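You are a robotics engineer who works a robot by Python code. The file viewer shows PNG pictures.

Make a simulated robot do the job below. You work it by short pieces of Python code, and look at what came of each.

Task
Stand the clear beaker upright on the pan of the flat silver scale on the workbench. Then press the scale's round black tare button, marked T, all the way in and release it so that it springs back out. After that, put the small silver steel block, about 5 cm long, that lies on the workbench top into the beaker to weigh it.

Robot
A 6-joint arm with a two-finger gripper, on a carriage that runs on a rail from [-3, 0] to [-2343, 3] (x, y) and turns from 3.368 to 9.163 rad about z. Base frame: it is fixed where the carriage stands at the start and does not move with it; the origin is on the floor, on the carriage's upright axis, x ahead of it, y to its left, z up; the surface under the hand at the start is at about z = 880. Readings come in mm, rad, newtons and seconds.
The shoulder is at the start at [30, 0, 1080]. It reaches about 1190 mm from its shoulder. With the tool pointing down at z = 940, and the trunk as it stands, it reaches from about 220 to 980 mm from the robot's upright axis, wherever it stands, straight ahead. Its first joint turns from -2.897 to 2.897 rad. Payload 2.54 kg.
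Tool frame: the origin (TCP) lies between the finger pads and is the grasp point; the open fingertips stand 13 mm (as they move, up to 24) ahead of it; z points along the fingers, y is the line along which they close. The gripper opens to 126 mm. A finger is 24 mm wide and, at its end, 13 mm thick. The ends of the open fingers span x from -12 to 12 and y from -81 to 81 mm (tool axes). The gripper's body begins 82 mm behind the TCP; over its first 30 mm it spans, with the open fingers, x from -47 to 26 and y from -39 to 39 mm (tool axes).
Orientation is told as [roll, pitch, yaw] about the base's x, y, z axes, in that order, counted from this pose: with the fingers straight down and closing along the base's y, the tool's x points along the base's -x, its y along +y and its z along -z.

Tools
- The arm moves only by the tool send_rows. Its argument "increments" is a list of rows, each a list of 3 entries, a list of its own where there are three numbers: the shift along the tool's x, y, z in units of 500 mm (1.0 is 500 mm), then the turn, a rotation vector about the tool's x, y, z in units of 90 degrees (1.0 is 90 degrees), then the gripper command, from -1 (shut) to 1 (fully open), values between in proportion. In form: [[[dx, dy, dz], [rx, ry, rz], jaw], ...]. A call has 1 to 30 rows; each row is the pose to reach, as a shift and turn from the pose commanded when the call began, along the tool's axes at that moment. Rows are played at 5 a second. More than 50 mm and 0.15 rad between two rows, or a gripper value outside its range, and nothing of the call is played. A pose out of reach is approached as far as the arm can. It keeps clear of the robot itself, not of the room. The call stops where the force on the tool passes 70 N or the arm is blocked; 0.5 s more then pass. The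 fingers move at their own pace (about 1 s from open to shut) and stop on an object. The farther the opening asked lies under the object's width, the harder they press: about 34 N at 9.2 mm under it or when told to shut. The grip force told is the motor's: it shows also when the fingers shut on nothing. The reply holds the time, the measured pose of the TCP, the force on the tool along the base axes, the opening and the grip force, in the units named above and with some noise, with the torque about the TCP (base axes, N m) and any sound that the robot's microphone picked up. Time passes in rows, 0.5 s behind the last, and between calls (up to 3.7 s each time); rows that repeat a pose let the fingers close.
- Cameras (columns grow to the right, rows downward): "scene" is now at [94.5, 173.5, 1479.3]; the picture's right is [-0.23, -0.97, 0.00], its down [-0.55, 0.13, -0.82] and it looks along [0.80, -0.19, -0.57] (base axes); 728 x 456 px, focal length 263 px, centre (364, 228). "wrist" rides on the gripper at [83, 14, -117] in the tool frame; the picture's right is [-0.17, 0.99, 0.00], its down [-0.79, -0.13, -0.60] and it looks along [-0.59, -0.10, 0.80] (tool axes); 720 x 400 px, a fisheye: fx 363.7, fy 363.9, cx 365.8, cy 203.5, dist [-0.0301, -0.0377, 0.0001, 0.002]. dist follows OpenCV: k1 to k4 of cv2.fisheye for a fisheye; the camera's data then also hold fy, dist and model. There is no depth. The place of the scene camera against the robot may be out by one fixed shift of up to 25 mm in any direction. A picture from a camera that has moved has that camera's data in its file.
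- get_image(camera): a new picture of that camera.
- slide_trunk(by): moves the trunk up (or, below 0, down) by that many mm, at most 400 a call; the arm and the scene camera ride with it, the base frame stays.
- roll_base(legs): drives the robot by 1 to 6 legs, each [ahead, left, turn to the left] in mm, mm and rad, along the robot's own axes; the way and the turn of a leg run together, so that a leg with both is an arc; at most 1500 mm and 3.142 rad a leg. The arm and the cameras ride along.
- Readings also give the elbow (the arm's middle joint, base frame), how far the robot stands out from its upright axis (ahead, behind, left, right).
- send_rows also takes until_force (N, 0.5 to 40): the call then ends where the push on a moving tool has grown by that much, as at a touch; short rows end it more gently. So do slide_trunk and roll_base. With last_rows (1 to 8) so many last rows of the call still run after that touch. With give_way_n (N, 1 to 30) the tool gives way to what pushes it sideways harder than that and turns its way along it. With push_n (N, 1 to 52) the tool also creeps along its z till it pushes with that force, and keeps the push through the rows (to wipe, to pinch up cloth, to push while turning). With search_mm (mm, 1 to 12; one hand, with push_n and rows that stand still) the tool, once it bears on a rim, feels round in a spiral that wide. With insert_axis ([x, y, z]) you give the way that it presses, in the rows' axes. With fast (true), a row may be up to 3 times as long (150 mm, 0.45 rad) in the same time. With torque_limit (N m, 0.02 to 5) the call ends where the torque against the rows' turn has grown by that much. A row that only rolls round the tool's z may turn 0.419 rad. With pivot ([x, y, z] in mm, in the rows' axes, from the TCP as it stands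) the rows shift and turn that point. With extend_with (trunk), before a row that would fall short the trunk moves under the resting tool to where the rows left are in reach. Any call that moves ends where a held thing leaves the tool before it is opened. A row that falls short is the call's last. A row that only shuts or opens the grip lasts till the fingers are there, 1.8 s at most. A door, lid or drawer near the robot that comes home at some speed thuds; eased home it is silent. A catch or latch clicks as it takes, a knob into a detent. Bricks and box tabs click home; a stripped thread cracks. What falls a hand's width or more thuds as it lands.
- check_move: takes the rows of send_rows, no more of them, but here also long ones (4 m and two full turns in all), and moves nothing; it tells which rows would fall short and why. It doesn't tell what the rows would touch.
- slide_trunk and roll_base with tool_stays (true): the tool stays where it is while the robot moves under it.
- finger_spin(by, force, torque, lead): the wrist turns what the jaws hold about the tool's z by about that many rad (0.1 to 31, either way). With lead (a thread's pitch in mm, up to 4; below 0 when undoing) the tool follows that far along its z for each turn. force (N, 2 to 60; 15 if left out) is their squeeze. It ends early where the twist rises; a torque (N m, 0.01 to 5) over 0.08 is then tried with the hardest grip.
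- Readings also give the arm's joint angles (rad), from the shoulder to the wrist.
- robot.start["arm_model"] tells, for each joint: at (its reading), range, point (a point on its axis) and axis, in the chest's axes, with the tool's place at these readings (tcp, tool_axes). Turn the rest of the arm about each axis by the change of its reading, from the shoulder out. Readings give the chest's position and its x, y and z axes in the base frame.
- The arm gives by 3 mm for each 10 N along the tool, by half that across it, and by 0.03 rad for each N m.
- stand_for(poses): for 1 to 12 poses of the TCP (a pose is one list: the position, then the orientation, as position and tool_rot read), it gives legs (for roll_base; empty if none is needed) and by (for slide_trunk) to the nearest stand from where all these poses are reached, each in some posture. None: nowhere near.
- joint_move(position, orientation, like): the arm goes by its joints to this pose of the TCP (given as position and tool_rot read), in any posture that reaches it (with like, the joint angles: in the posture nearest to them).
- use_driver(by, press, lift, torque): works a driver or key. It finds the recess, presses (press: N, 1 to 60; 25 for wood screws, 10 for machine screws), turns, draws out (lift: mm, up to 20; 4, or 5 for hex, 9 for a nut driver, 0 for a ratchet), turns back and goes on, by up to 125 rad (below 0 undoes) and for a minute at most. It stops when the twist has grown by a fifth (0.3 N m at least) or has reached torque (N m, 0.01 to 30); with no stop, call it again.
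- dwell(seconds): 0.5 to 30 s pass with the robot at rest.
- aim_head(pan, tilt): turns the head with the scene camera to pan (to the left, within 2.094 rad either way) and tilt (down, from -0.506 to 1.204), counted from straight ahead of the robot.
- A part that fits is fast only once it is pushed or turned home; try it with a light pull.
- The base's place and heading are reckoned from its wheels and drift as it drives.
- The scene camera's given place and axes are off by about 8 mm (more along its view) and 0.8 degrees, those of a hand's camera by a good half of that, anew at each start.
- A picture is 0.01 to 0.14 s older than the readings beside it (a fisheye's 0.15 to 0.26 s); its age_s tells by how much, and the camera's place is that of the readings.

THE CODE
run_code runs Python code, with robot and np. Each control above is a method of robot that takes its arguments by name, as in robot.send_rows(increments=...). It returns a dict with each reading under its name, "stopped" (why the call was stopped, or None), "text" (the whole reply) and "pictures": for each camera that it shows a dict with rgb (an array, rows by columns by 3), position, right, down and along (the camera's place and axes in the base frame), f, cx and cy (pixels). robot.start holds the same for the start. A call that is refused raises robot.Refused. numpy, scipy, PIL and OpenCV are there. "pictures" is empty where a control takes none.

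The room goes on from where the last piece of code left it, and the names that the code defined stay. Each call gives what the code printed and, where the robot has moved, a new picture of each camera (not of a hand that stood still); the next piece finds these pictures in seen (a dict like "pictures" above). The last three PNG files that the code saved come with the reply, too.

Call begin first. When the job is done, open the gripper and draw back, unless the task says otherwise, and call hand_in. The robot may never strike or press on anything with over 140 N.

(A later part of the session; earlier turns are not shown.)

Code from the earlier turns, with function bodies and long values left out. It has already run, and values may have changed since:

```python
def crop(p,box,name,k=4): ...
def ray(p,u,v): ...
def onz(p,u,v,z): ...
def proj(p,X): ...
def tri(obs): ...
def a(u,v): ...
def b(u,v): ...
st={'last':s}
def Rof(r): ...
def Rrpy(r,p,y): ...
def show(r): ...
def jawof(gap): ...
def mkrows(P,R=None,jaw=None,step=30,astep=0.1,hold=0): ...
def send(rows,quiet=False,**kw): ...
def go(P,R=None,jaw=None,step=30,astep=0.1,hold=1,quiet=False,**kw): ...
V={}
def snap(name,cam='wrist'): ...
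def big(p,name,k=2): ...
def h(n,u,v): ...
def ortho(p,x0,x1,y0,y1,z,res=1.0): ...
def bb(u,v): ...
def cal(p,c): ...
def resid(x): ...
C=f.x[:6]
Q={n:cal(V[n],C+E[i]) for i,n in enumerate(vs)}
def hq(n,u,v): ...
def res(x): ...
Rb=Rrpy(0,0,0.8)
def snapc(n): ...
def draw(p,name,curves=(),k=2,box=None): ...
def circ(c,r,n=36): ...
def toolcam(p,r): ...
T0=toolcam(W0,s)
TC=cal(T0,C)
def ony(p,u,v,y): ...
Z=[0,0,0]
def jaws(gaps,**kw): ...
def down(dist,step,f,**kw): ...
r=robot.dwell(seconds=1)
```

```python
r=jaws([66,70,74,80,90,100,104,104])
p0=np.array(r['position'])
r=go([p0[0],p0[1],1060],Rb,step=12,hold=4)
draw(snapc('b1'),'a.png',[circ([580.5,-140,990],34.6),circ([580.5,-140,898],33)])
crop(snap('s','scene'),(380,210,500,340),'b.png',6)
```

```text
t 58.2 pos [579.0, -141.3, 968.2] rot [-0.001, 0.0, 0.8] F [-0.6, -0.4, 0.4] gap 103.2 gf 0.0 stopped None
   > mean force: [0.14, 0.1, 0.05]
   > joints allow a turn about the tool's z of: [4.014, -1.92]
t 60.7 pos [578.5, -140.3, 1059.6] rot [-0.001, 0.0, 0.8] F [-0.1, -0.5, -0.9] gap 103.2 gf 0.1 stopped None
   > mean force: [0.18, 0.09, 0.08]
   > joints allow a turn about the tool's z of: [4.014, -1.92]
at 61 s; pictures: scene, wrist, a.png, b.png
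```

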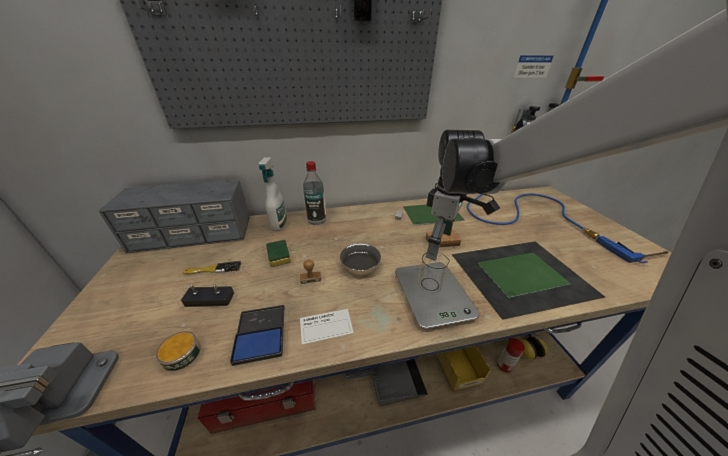

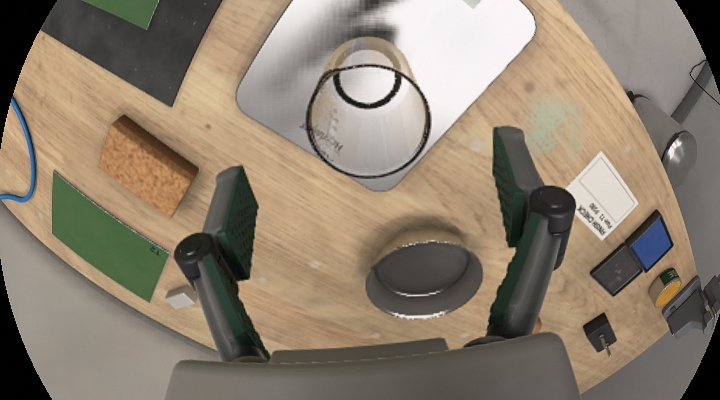

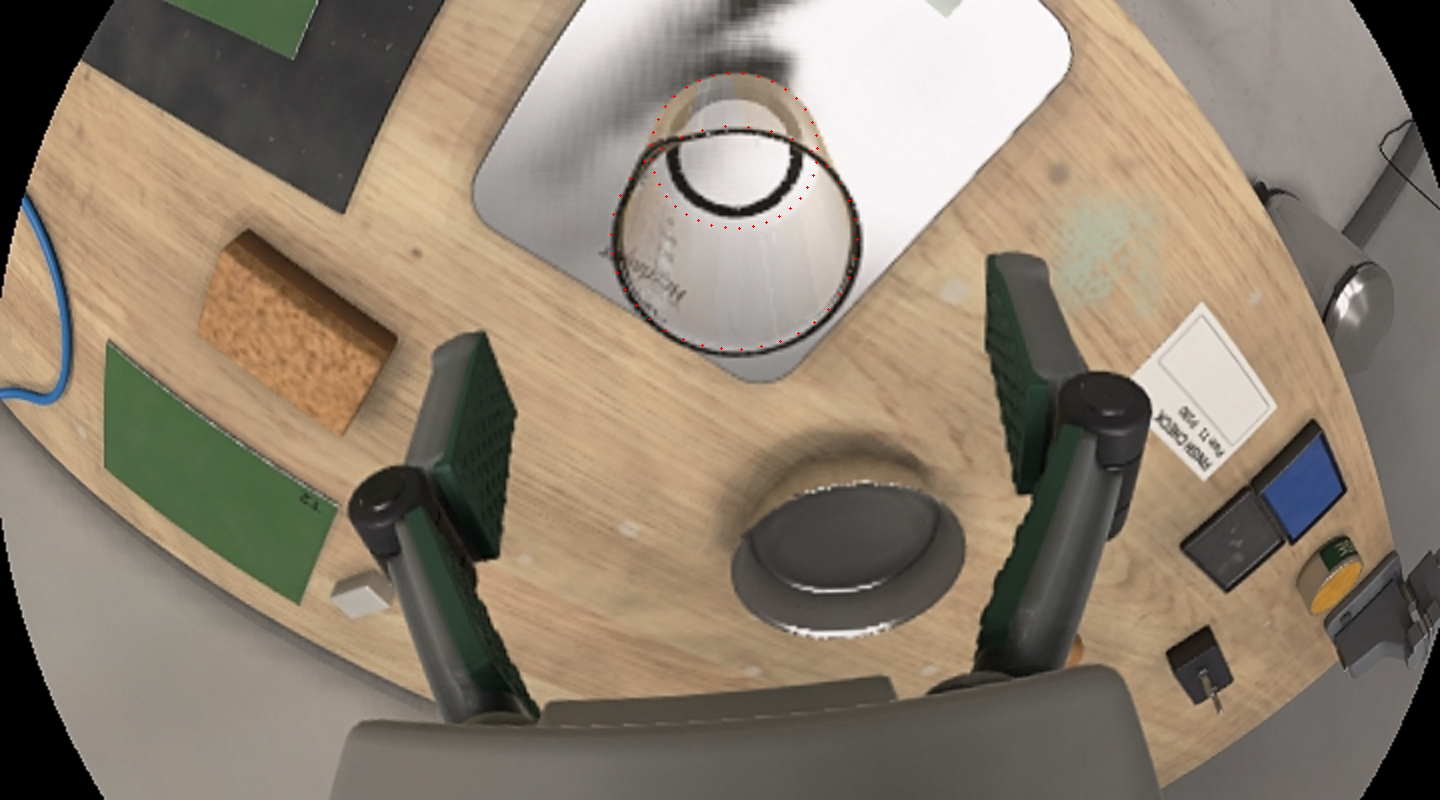

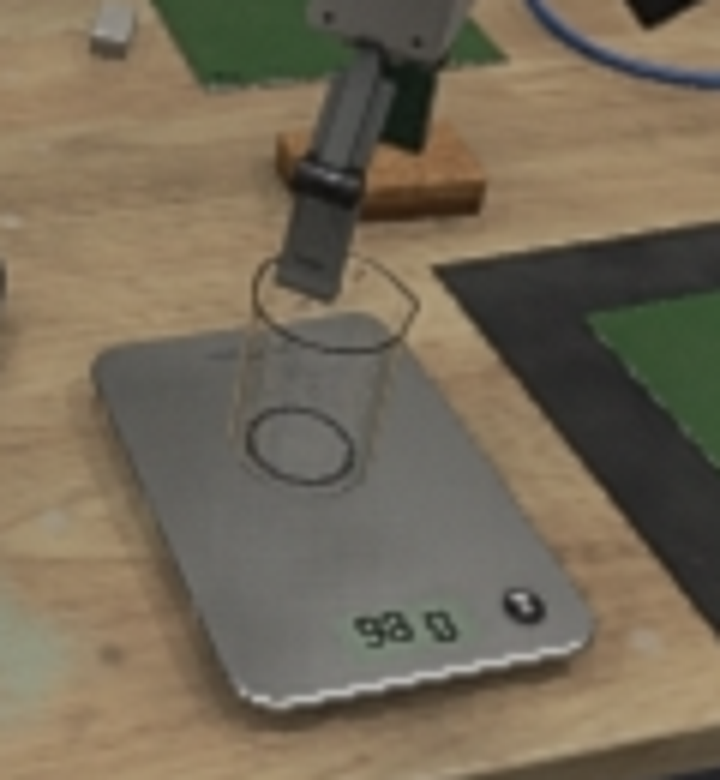

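```python
r=go([500,-60,1200],Rrpy(0,0,0),hold=0,quiet=True)
Rv=Rrpy(0,-0.35,-0.25)
rows=mkrows([420,70,1300],Rv)
print(robot.check_move(increments=[[[float(x) for x in a],[float(x) for x in b],float(c)] for a,b,c in rows])['text'])
r=go([420,70,1300],Rv,jaw=jawof(26),hold=4)
p=snap('f26');p2=snap('sf26','scene')
big(p,'a.png')
uv=proj(p2,r['position'])[0];print(uv)
crop(p2,(int(uv[0])-80,int(uv[1])-130,int(uv[0])+80,int(uv[1])+40),'b.png',6)
r=jaws([0,0,0,0])
big(snap('f0'),'c.png')
```

```text
every row is in reach
t 65.4 pos [419.1, 68.8, 1299.1] rot [0.002, -0.354, -0.252] F [-0.2, -0.1, -1.1] gap 25.0 gf 0.2 stopped None
   > mean force: [-0.01, 0.27, 0.49]
   > joints allow a turn about the tool's z of: [2.443, -3.491]
[383.9 198. ]
t 66.8 pos [419.1, 68.7, 1299.1] rot [0.002, -0.354, -0.252] F [-0.3, 0.0, 0.5] gap 0.0 gf 26.6 stopped None
   > mean force: [-0.28, -0.22, 0.24]
   > joints allow a turn about the tool's z of: [2.443, -3.491]
at 67 s; pictures: scene, wrist, a.png, b.png, c.png
```

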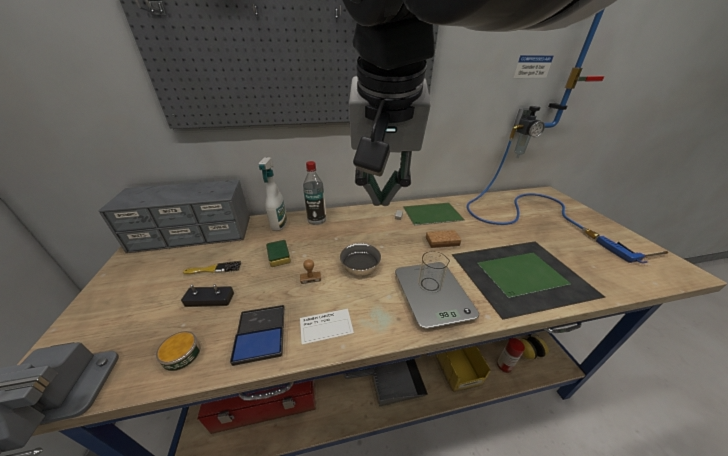

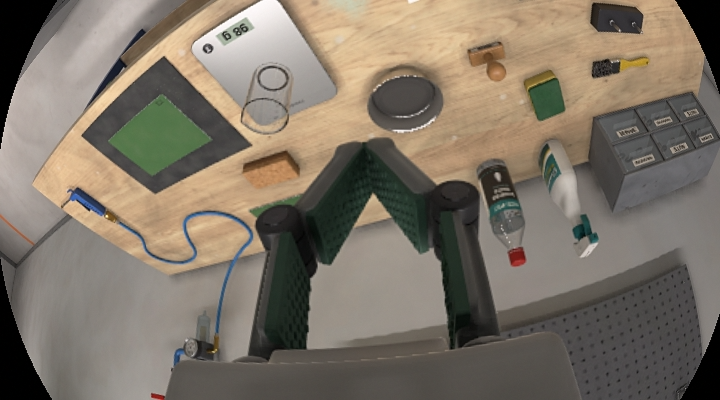

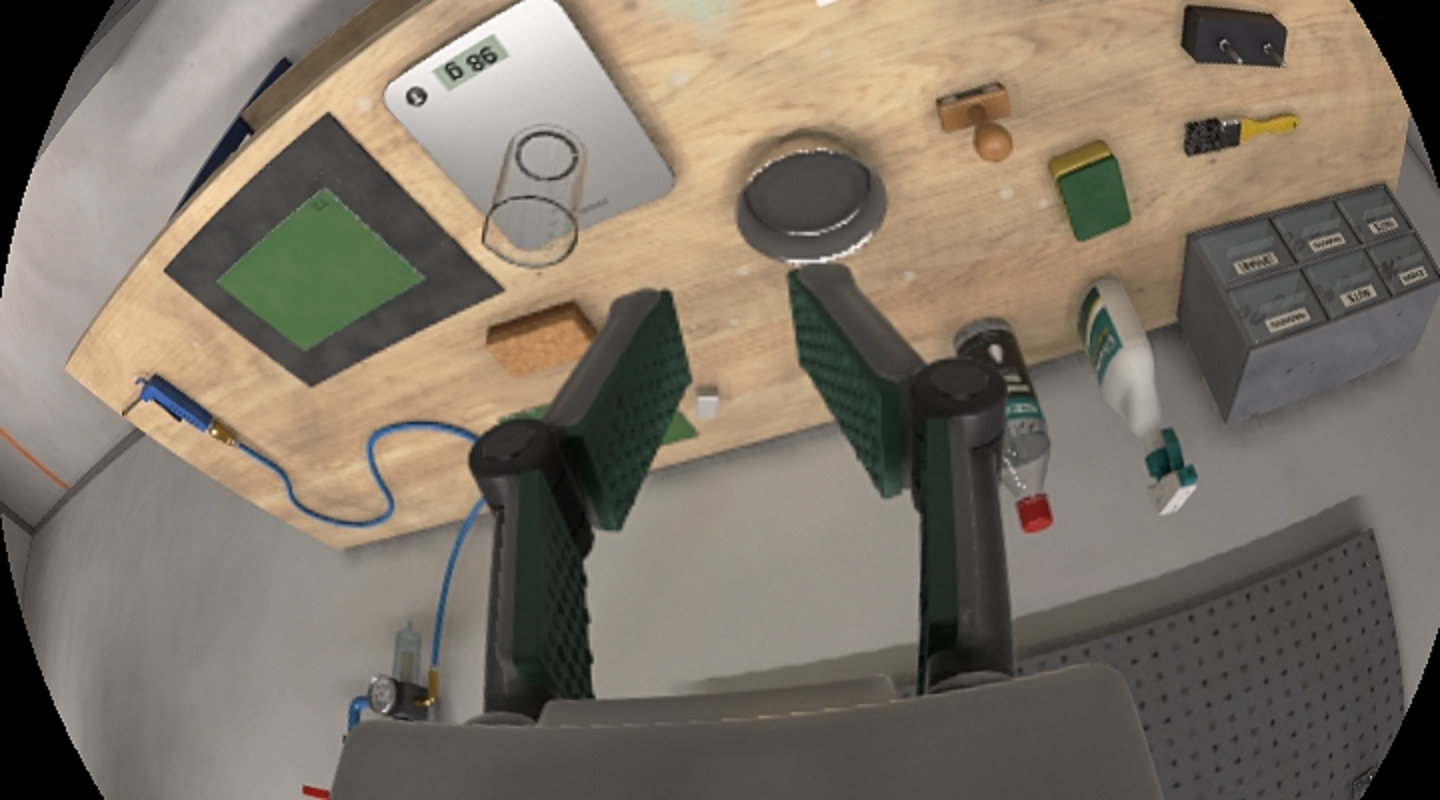

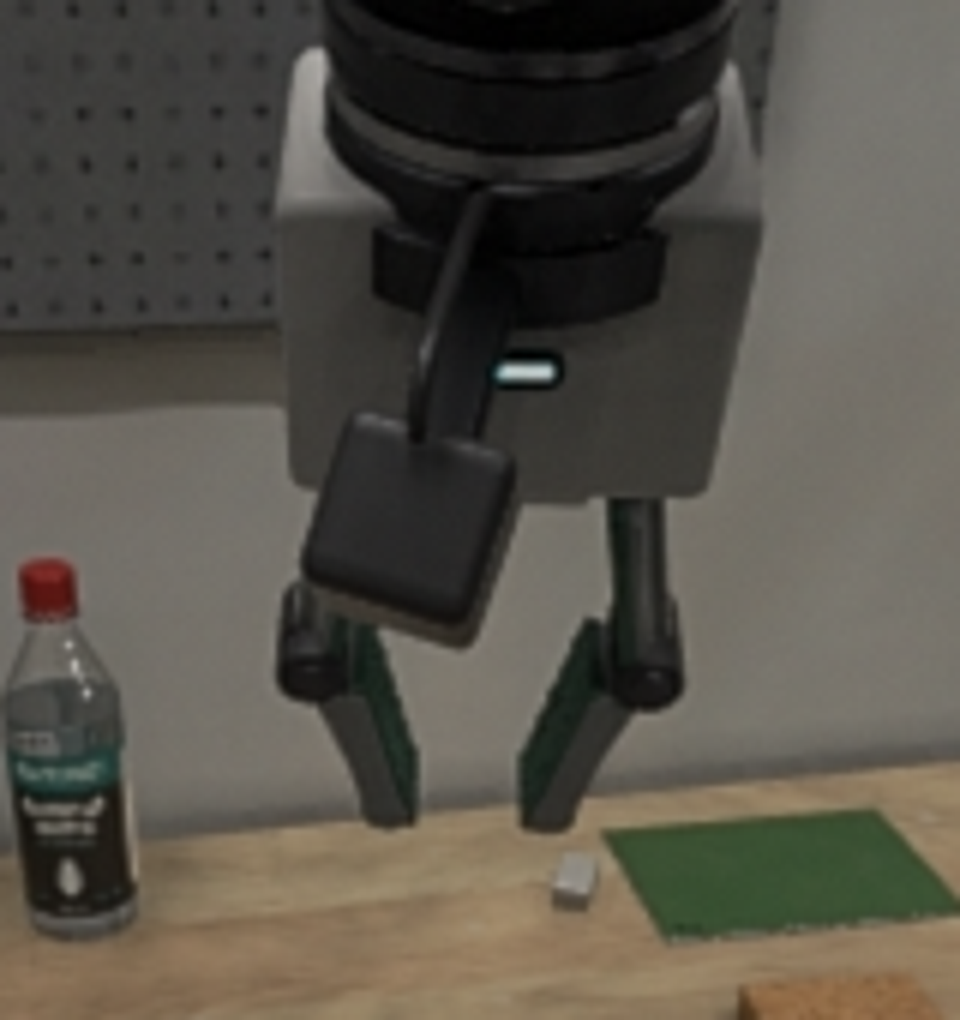

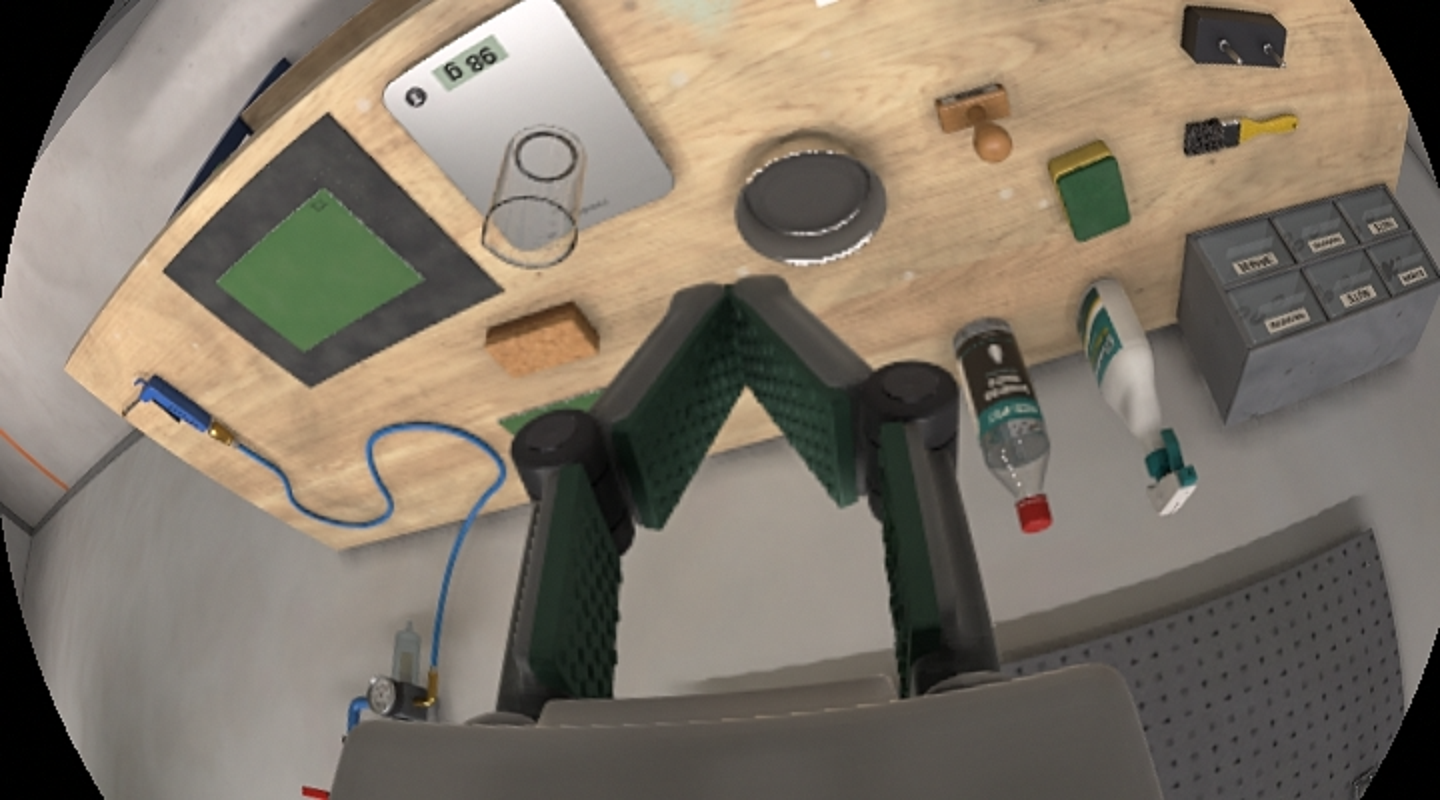

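```python
def onx(p,u,v,x):
    o,d=ray(p,u/2-.25,v/2-.25);return o+d*(x-o[0])/d[0]
def mirror(cam,L,R):
    o1,d1=ray(cam,L[0]/2-.25,L[1]/2-.25);o2,d2=ray(cam,R[0]/2-.25,R[1]/2-.25)
    m=np.array([1,-1,1]);o1=o1*m;d1=d1*m
    A=np.zeros((3,3));b_=np.zeros(3)
    for o,d in((o1,d1),(o2,d2)):
        M=np.eye(3)-np.outer(d,d);A+=M;b_+=M@o
    return np.linalg.solve(A,b_)
prs={'25 tipnear':((668,291),(790,272),12),'25 tipfar':((691,380),(798,362),-12),'25 tipouter':((614,300),(847,268),12),'25 padtopfar':((620,530),(885,497),-12),'25 padtopnear':((585,432),(884,380),12),
 '25 cap':((512,440),(958,378),15),'25 capouter':((470,460),(1006,392),13),
 '0 tipnear':((729,285),(731,285),12),'0 tipfar':((744,385),(745,385),-12),'0 tipouter':((676,291),(783,279),12),'0 cap':((553,430),(913,380),15),'124 cap':((341,515),(1153,408),15),'67 cap':((443,461),(1036,381),15)}
for n,(L,R,x) in prs.items(): print(n,mirror(TC,L,R),onx(TC,*L,x),onx(TC,*R,x))
crop(V['f0'],(300,120,440,220),'a.png',8)
crop(V['w8'],(360,90,425,150),'b.png',12)
crop(V['w5'],(335,140,420,225),'c.png',10)
```

```text
25 tipnear [ 4.7 14.6 37.1] [ 12.  -11.8  22. ] [12.  14.5 22.4]
25 tipfar [-18.3  13.4  33.1] [-12.  -11.6  22.9] [-12.   13.4  24.2]
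25 tipouter [ 4.3 27.9 37. ] [ 12.  -23.8  22. ] [12.  26.4 20.7]
25 padtopfar [-23.2  27.4 -12. ] [-12.  -22.9 -23.4] [-12.   25.9 -23.1]
25 padtopnear [ 0.5 28.9 -6.8] [ 12.  -22.2 -24.3] [ 12.   26.9 -21.1]
25 cap [  3.7  41.8 -12.1] [ 15.  -33.4 -27.9] [ 15.   37.7 -27.3]
25 capouter [  3.7  49.3 -17.5] [ 13.  -41.7 -29.2] [ 13.   44.9 -29.8]
0 tipnear [ 2.7  0.2 39. ] [12.   1.4 20.4] [12.   1.9 20.2]
0 tipfar [-18.4   0.1  27.2] [-12.    0.8  17.9] [-12.    1.   17.9]
0 tipouter [ 3.9 12.7 36.8] [ 12.  -10.   21.4] [12.  12.8 19.5]
0 cap [  3.2  33.8 -10.2] [ 15.  -26.4 -26.7] [ 15.   30.7 -26.3]
124 cap [  8.1  70.7 -33.9] [ 15.  -62.3 -42.3] [ 15.   65.5 -41.2]
67 cap [  4.5  55.2 -17.1] [ 15.  -45.4 -31.2] [ 15.   49.4 -30.8]
at 67 s; pictures: a.png, b.png, c.png
```

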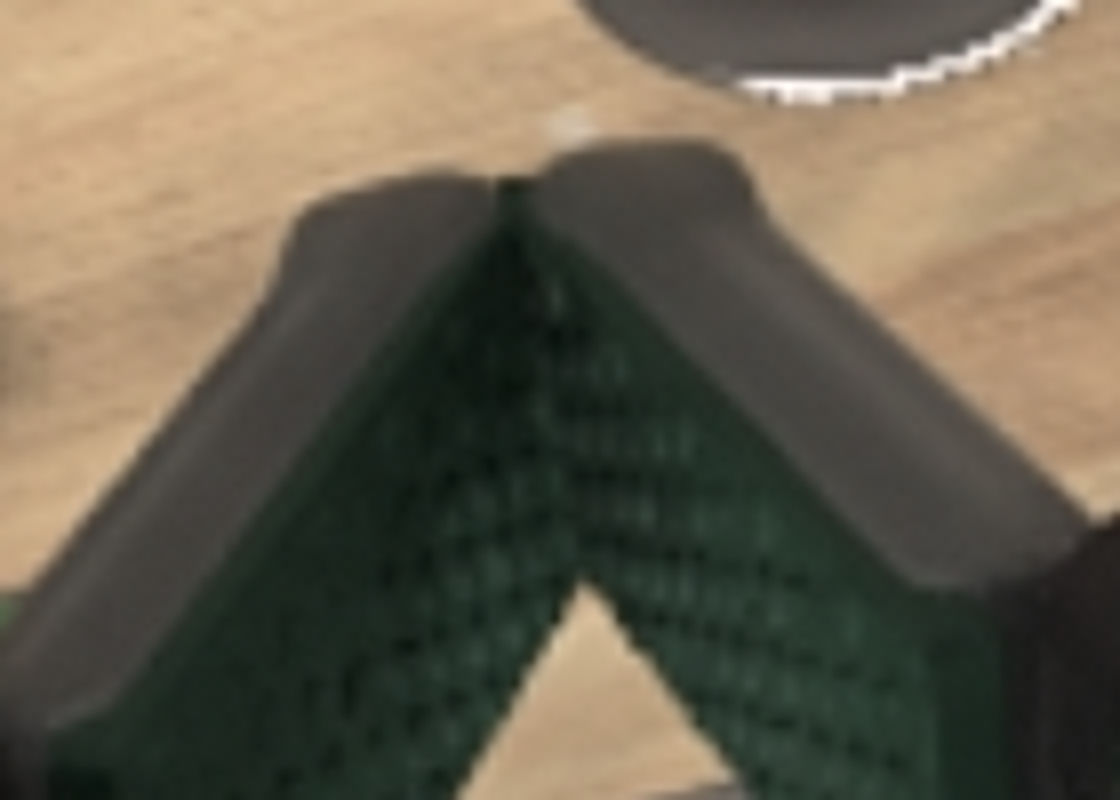

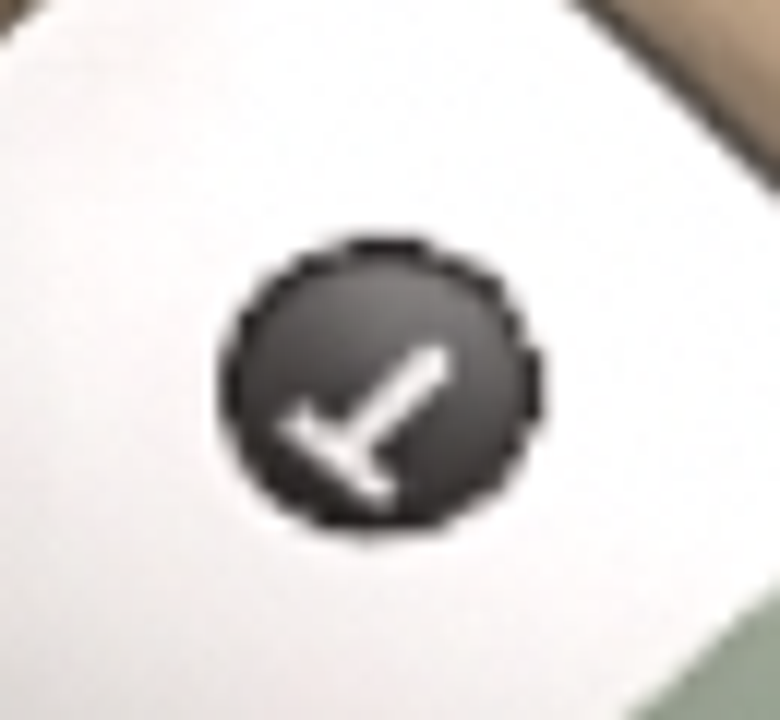

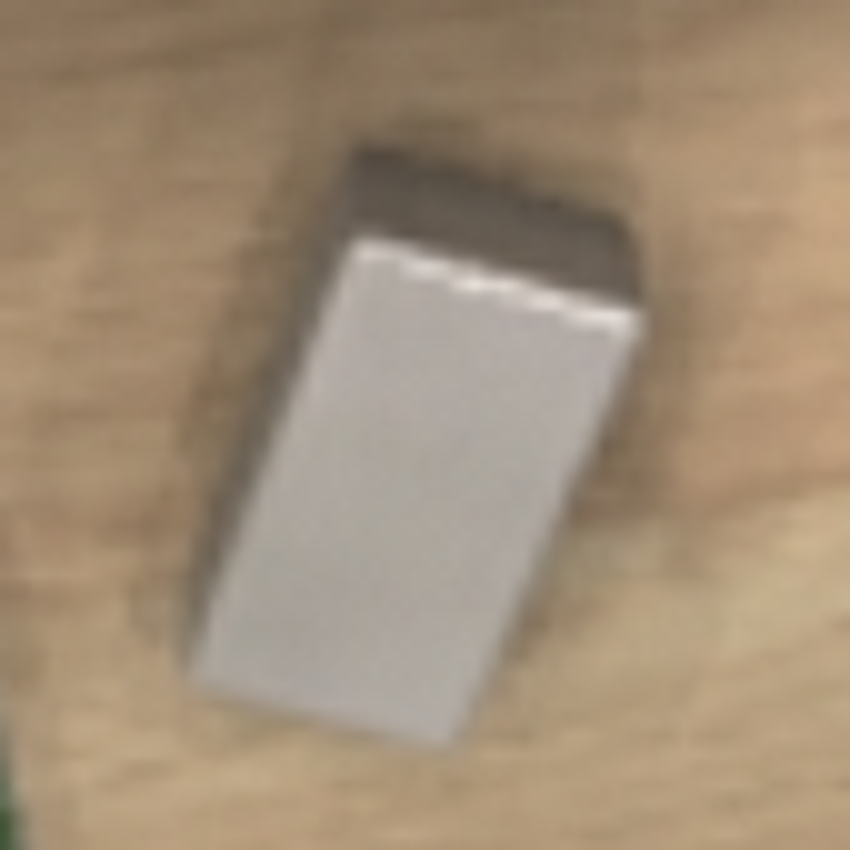

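```python
C2=C.copy();C2[0]-=1.3;C2[1]+=0.2
C=C2;TC=cal(T0,C)
print(onx(TC,729,285,12),onx(TC,744,385,-12),onx(TC,676,291,12),onx(TC,783,279,12))
Rp=Rrpy(0.33,-0.38,0)
tipc=np.array([10.5,-10.5,20.5])
Btn=np.array([470.8,-195.3,899.5])
r=go([430,-180,1100],Rp,hold=0,quiet=True)
r=go(Btn+[0,0,35]-Rp@tipc,Rp,hold=4,step=20)
def tipw(r): return np.array(r['position'])+Rof(r)@tipc
print(tipw(r))
draw(snapc('p1'),'a.png',[circ(Btn,9,16),[tipw(r)-[0,0,k] for k in range(0,36,5)]],k=5,box=(250,40,470,220))
```

```text
[12.   0.1 20.4] [-12.   -0.5  17.9] [ 12.  -11.3  21.4] [12.  11.5 19.5]
t 72.2 pos [472.2, -193.1, 958.5] rot [0.333, -0.385, 0.0] F [-0.2, 0.1, -0.1] gap 0.0 gf 27.1 stopped None
   > mean force: [0.17, 0.01, -0.16]
   > joints allow a turn about the tool's z of: [3.665, -2.269]
[ 471.  -196.3  933.4]
at 72 s; pictures: scene, wrist, a.png
```

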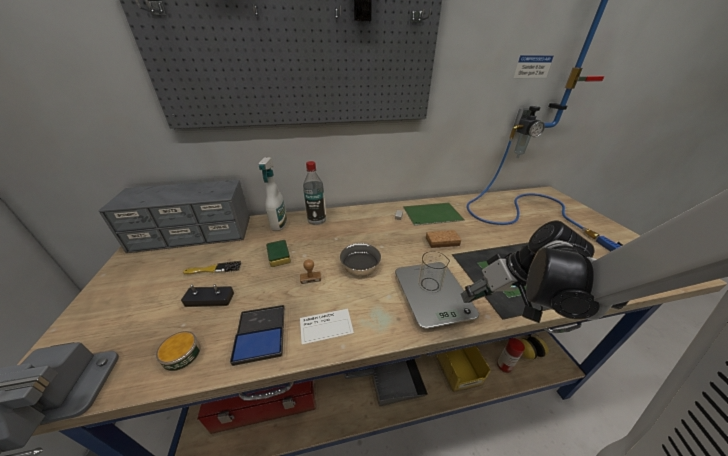

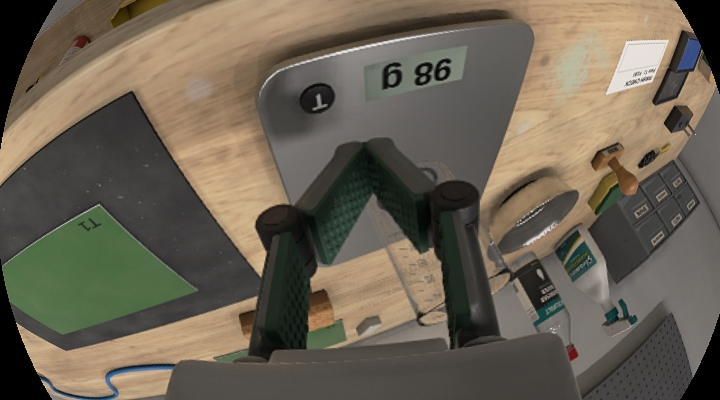

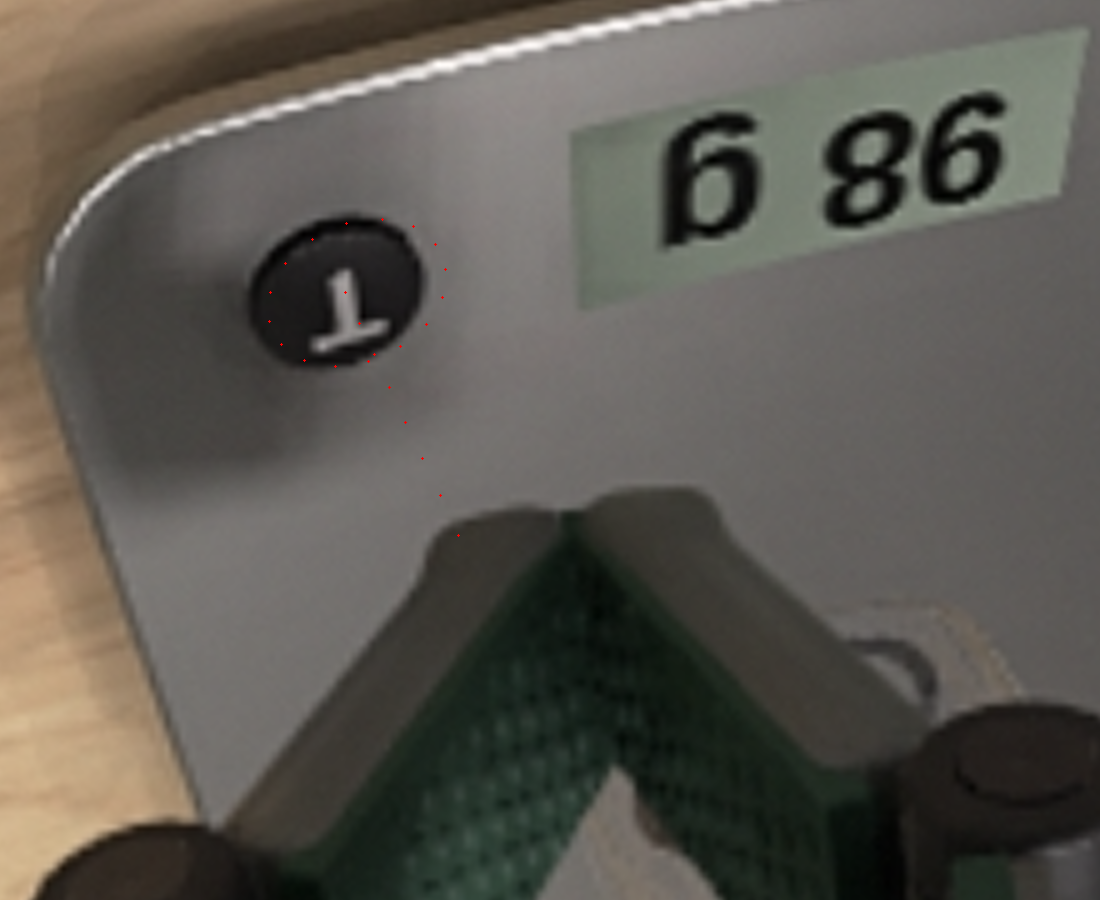

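```python
r=down(22,3.67,4)
r=robot.dwell(seconds=0.6);st['last']=r
print(tipw(r))
t=tipw(r)
draw(snapc('p2'),'a.png',[circ(Btn,9,16),[t-[0,0,k] for k in np.linspace(0,t[2]-900,4)]],k=7,box=(270,70,420,190))
crop(snap('s','scene'),(425,270,505,335),'b.png',10)
```

```text
t 73.9 pos [473.7, -190.4, 935.0] rot [0.333, -0.385, 0.0] F [-0.2, 0.3, -0.5] gap 0.0 gf 27.6 stopped None
   > joints allow a turn about the tool's z of: [3.665, -2.269]
[ 472.5 -193.6  909.9]
at 74 s; pictures: scene, wrist, a.png, b.png
```

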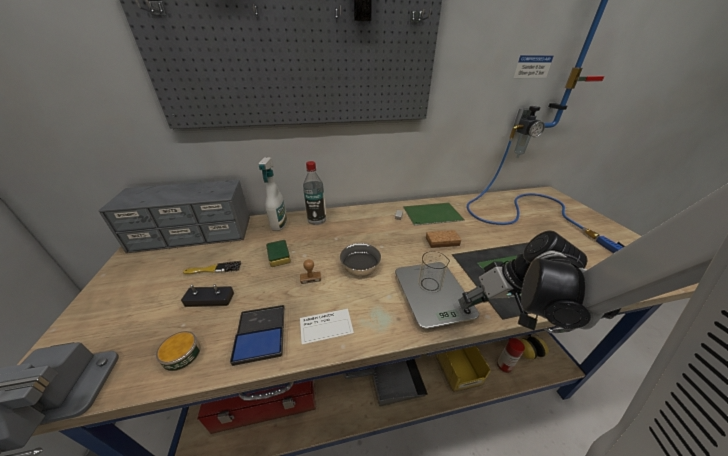

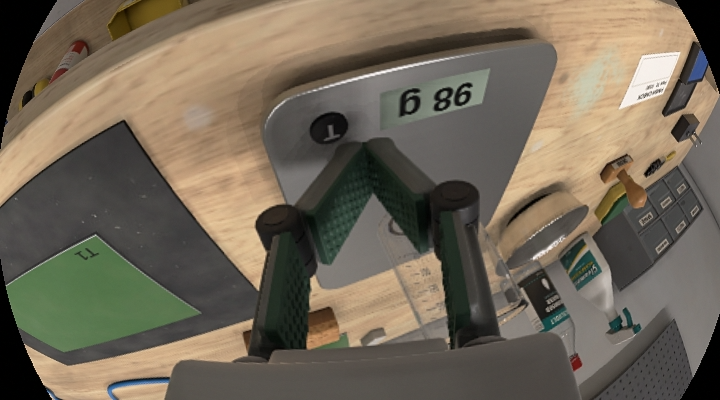

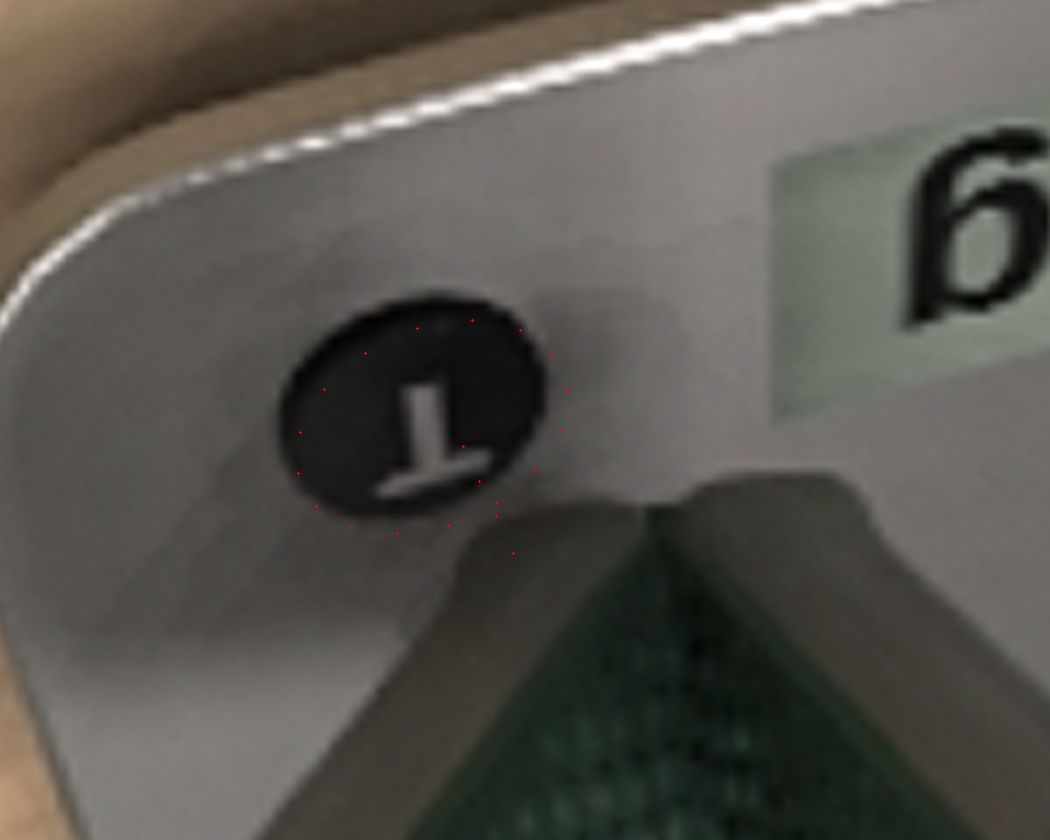

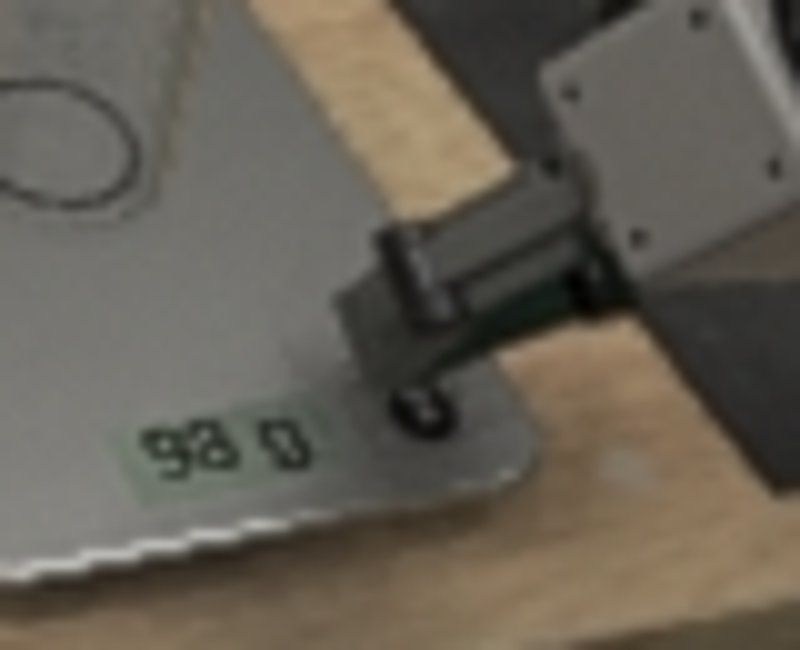

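```python
def shift(d,n=1,hold=0,**kw):
    Rc=Rof(st['last']);d=np.array(d,float)
    rows=[[list(Rc.T@d*i/n/500),Z,st['jaw']] for i in range(1,n+1)]
    return send(rows+[rows[-1]]*hold,**kw)
bt=onz(Q['p2'],270+413/7-.5,70+408/7-.5,899.5);print(bt,tipw(st['last']))
d=bt-tipw(st['last']);d[2]=0;d[:2]-=0.7;print(d)
r=shift(d,2,2)
r=down(14,0.5,2.0)
r=robot.dwell(seconds=0.5);st['last']=r;show(r)
print(tipw(r))
draw(snapc('p3'),'a.png',[[tipw(r)]],k=7,box=(280,80,500,200))
crop(snap('s','scene'),(425,270,505,335),'b.png',10)
```

```text
[ 468.3 -196.4  899.5] [ 472.5 -193.6  909.9]
[-4.9 -3.5  0. ]
t 75.3 pos [468.6, -193.5, 934.9] rot [0.333, -0.385, 0.0] F [0.3, -0.4, -0.6] gap 0.0 gf 26.5 stopped None
   > mean force: [0.2, -0.07, -0.21]
   > joints allow a turn about the tool's z of: [3.665, -2.269]
t 80.9 pos [468.3, -194.2, 924.7] rot [0.333, -0.382, 0.0] F [0.1, -0.8, 1.5] gap 0.0 gf 26.9 stopped stopped in row 25: the force on the tool changed by as much as was asked; the commanded pose now lies on the row's line, as far along as the tool got
   > joints allow a turn about the tool's z of: [3.665, -2.269]
   > heard: click
   > stopped in row 25: the force on the tool changed by as much as was asked; the commanded pose now lies on the row's line, as far along as the tool got
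t 81.4 pos [468.3, -194.1, 924.7] rot [0.333, -0.382, 0.0] F [-0.8, -2.7, 0.9] gap 0.0 gf 26.7 stopped None
   > mean force: [-0.21, -0.55, 1.86]
[ 467.1 -197.3  899.6]
at 81 s; pictures: scene, wrist, a.png, b.png
```

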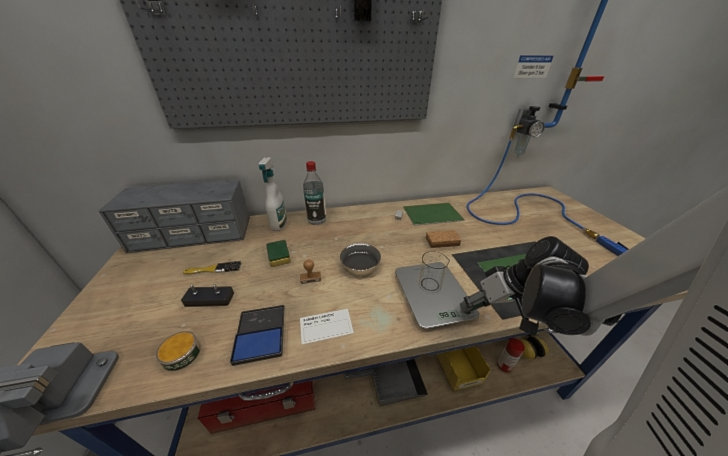

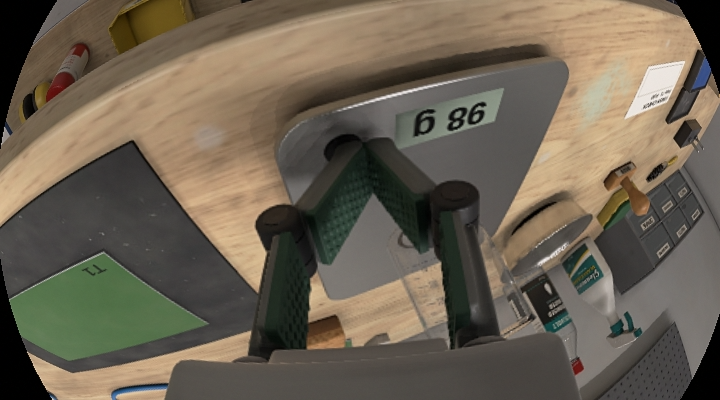

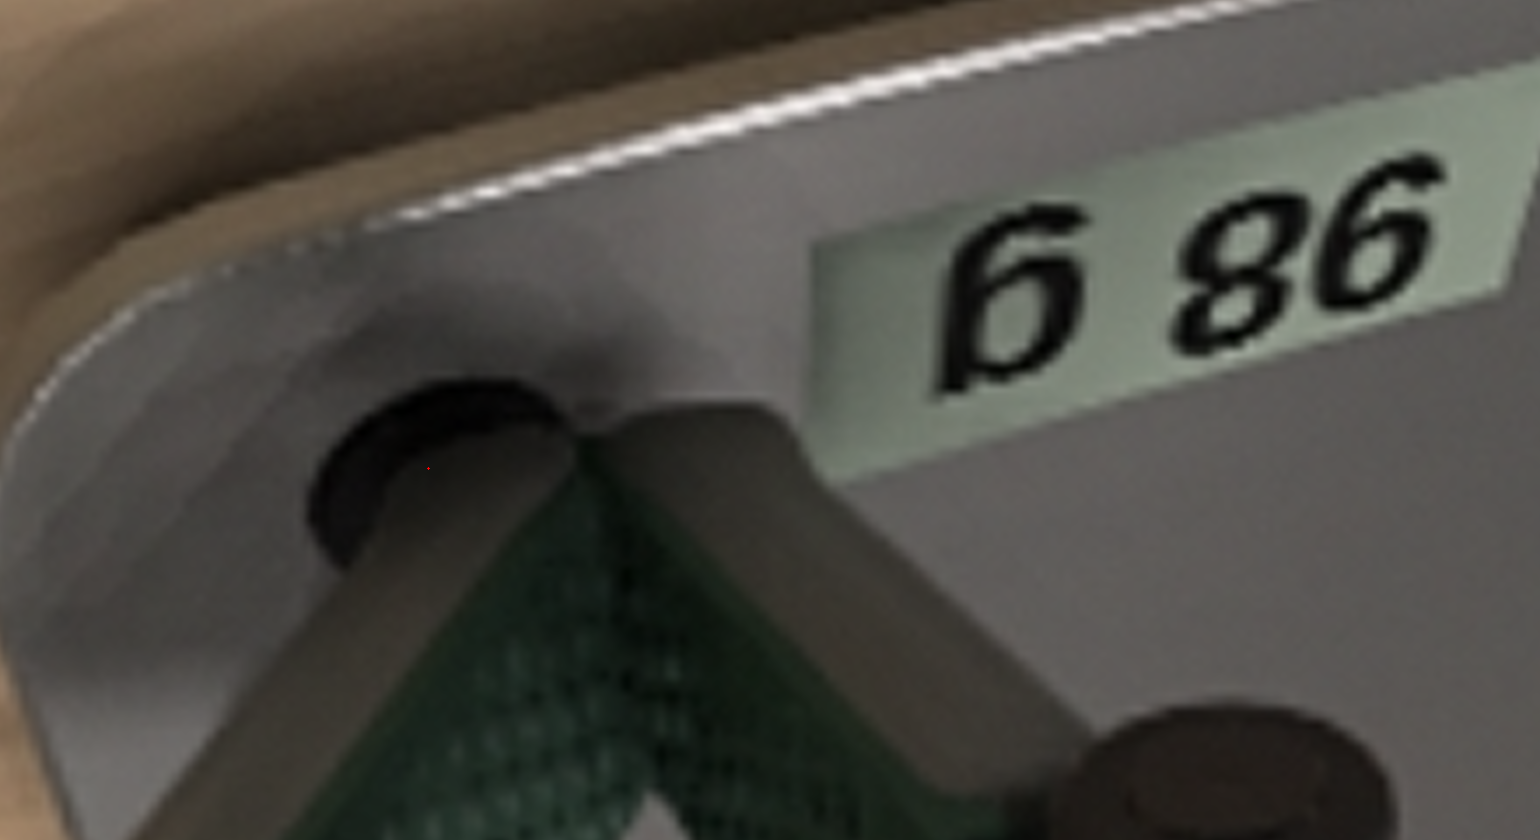

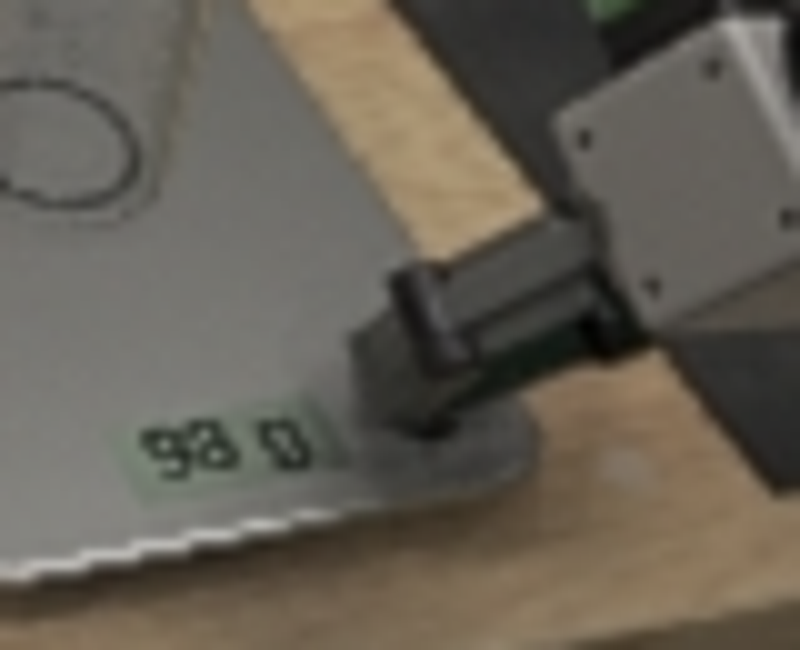

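```python
r=down(5,0.5,5.0)
r=robot.dwell(seconds=0.5);st['last']=r;show(r)
draw(snapc('p4'),'a.png',[],k=5,box=(280,80,520,200))
r=shift([0,0,30],6,4)
draw(snapc('p5'),'b.png',[],k=5,box=(260,30,520,200))
```

```text
t 83.5 pos [467.2, -193.6, 924.8] rot [0.332, -0.383, 0.0] F [0.2, -0.1, 2.0] gap 0.0 gf 27.5 stopped stopped in row 8: the force on the tool changed by as much as was asked; the commanded pose now lies on the row's line, as far along as the tool got
   > joints allow a turn about the tool's z of: [3.665, -2.269]
   > stopped in row 8: the force on the tool changed by as much as was asked; the commanded pose now lies on the row's line, as far along as the tool got
t 84.0 pos [467.2, -193.6, 924.9] rot [0.332, -0.383, 0.0] F [0.9, 0.3, 2.4] gap 0.0 gf 27.0 stopped None
   > mean force: [0.75, 0.16, 2.12]
t 86.0 pos [469.8, -195.5, 954.3] rot [0.332, -0.383, 0.0] F [-0.1, 0.2, -1.0] gap 0.0 gf 27.0 stopped None
   > mean force: [0.19, 0.03, 0.0]
   > joints allow a turn about the tool's z of: [3.665, -2.269]
at 86 s; pictures: scene, wrist, a.png, b.png
```

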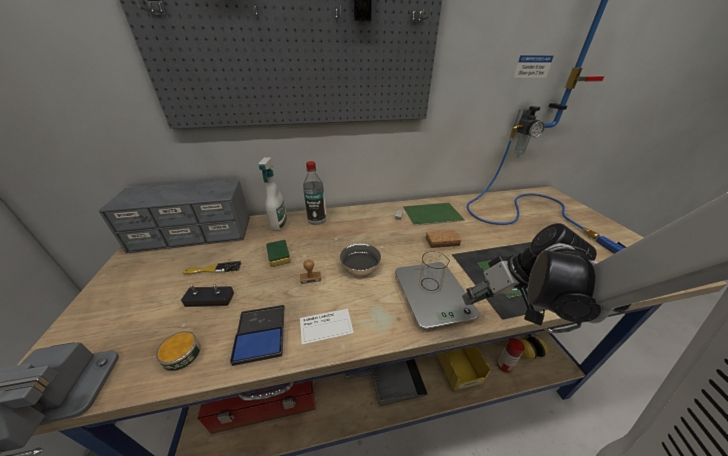

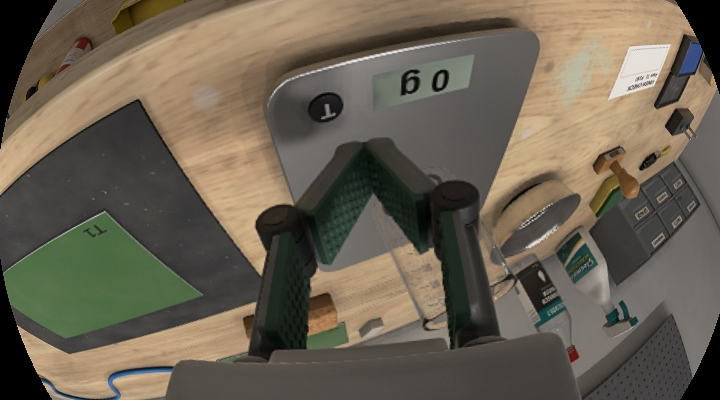

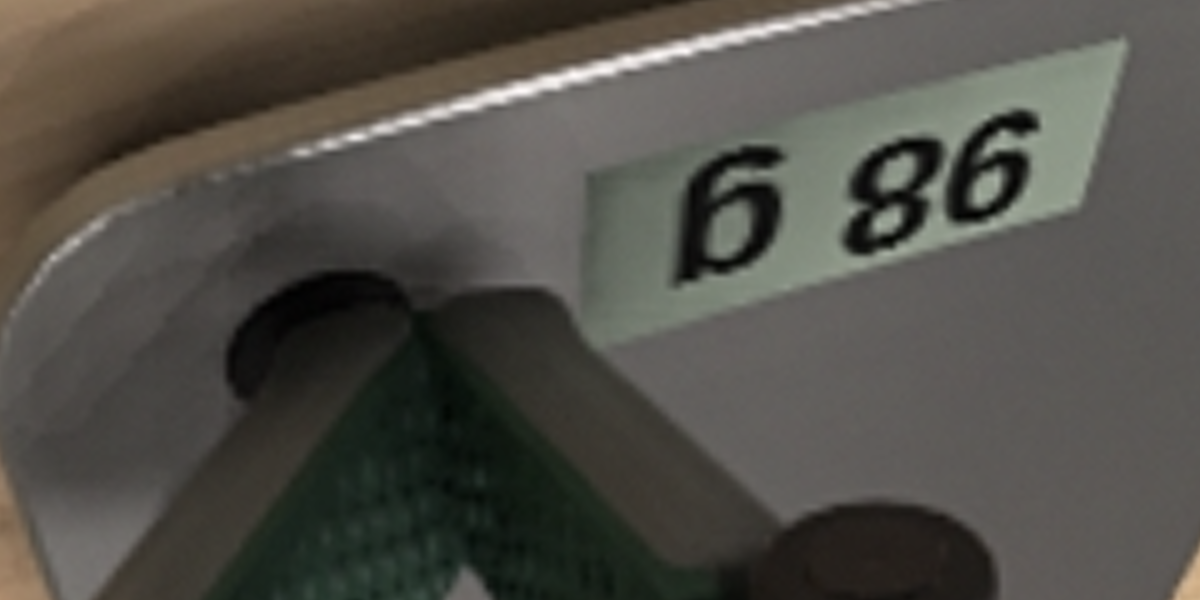

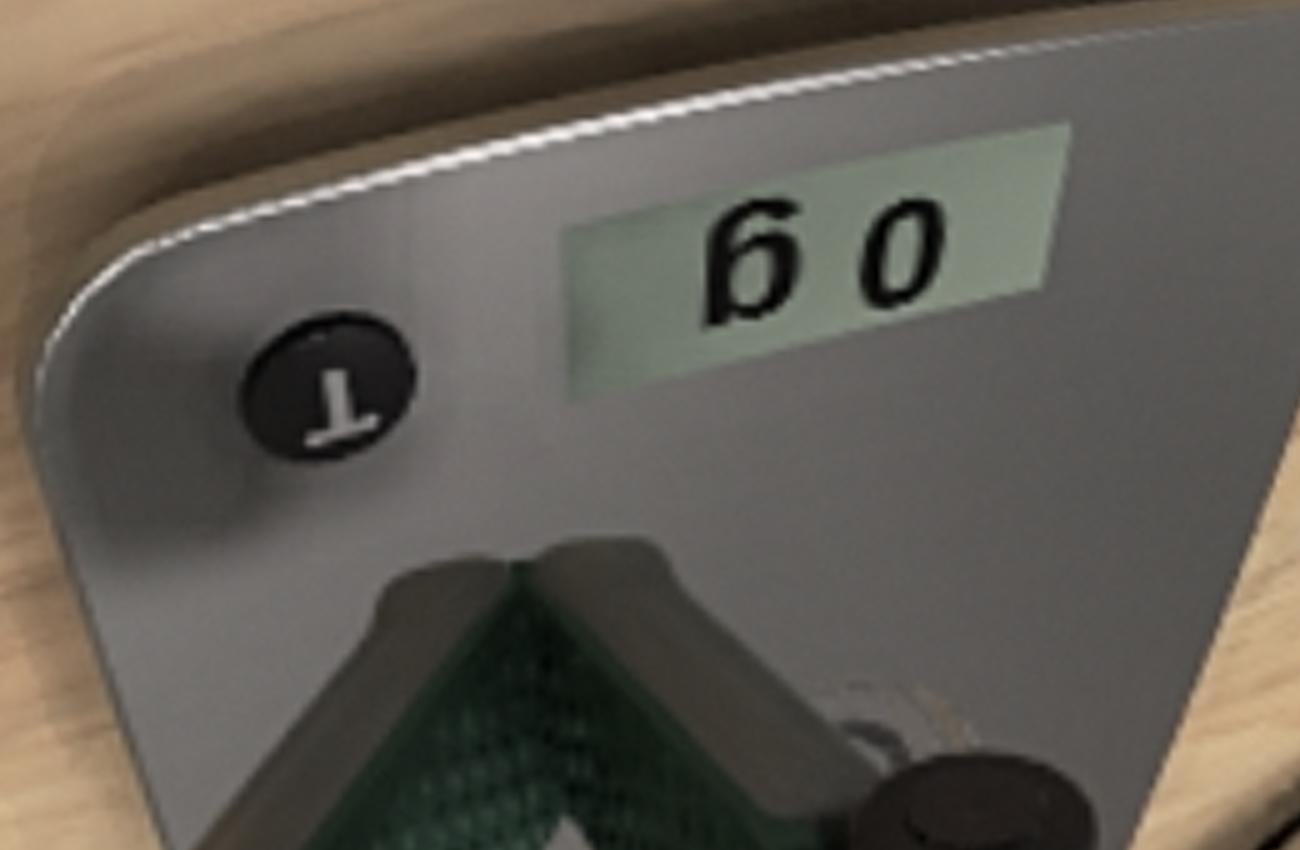

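```python
r=go([450,-205,1100],Rp,hold=0,quiet=True)
r=go([700,-170,1110],Rrpy(0,-0.1,-0.2),hold=0,quiet=True,jaw=jawof(60))
r=go([940,-160,980],Rrpy(0,-0.2,-0.5),hold=4,step=25)
draw(snapc('k1'),'a.png',[],k=6,box=(280,80,480,240))
r=go([945,-205,960],Rrpy(0,-0.2,0.25),hold=4,step=25)
draw(snapc('k2'),'b.png',[],k=6,box=(280,80,480,240))
```

```text
t 93.1 pos [943.2, -160.2, 979.1] rot [-0.006, -0.204, -0.495] F [-0.2, 0.0, 0.8] gap 58.2 gf 0.1 stopped None
   > mean force: [0.26, 0.1, -0.34]
   > joints allow a turn about the tool's z of: [2.618, -3.316]
t 95.6 pos [943.6, -206.8, 959.8] rot [0.004, -0.202, 0.244] F [0.1, 0.5, 0.1] gap 58.2 gf 0.0 stopped None
   > mean force: [-0.07, 0.05, -0.15]
   > joints allow a turn about the tool's z of: [3.491, -2.443]
at 96 s; pictures: scene, wrist, a.png, b.png
```

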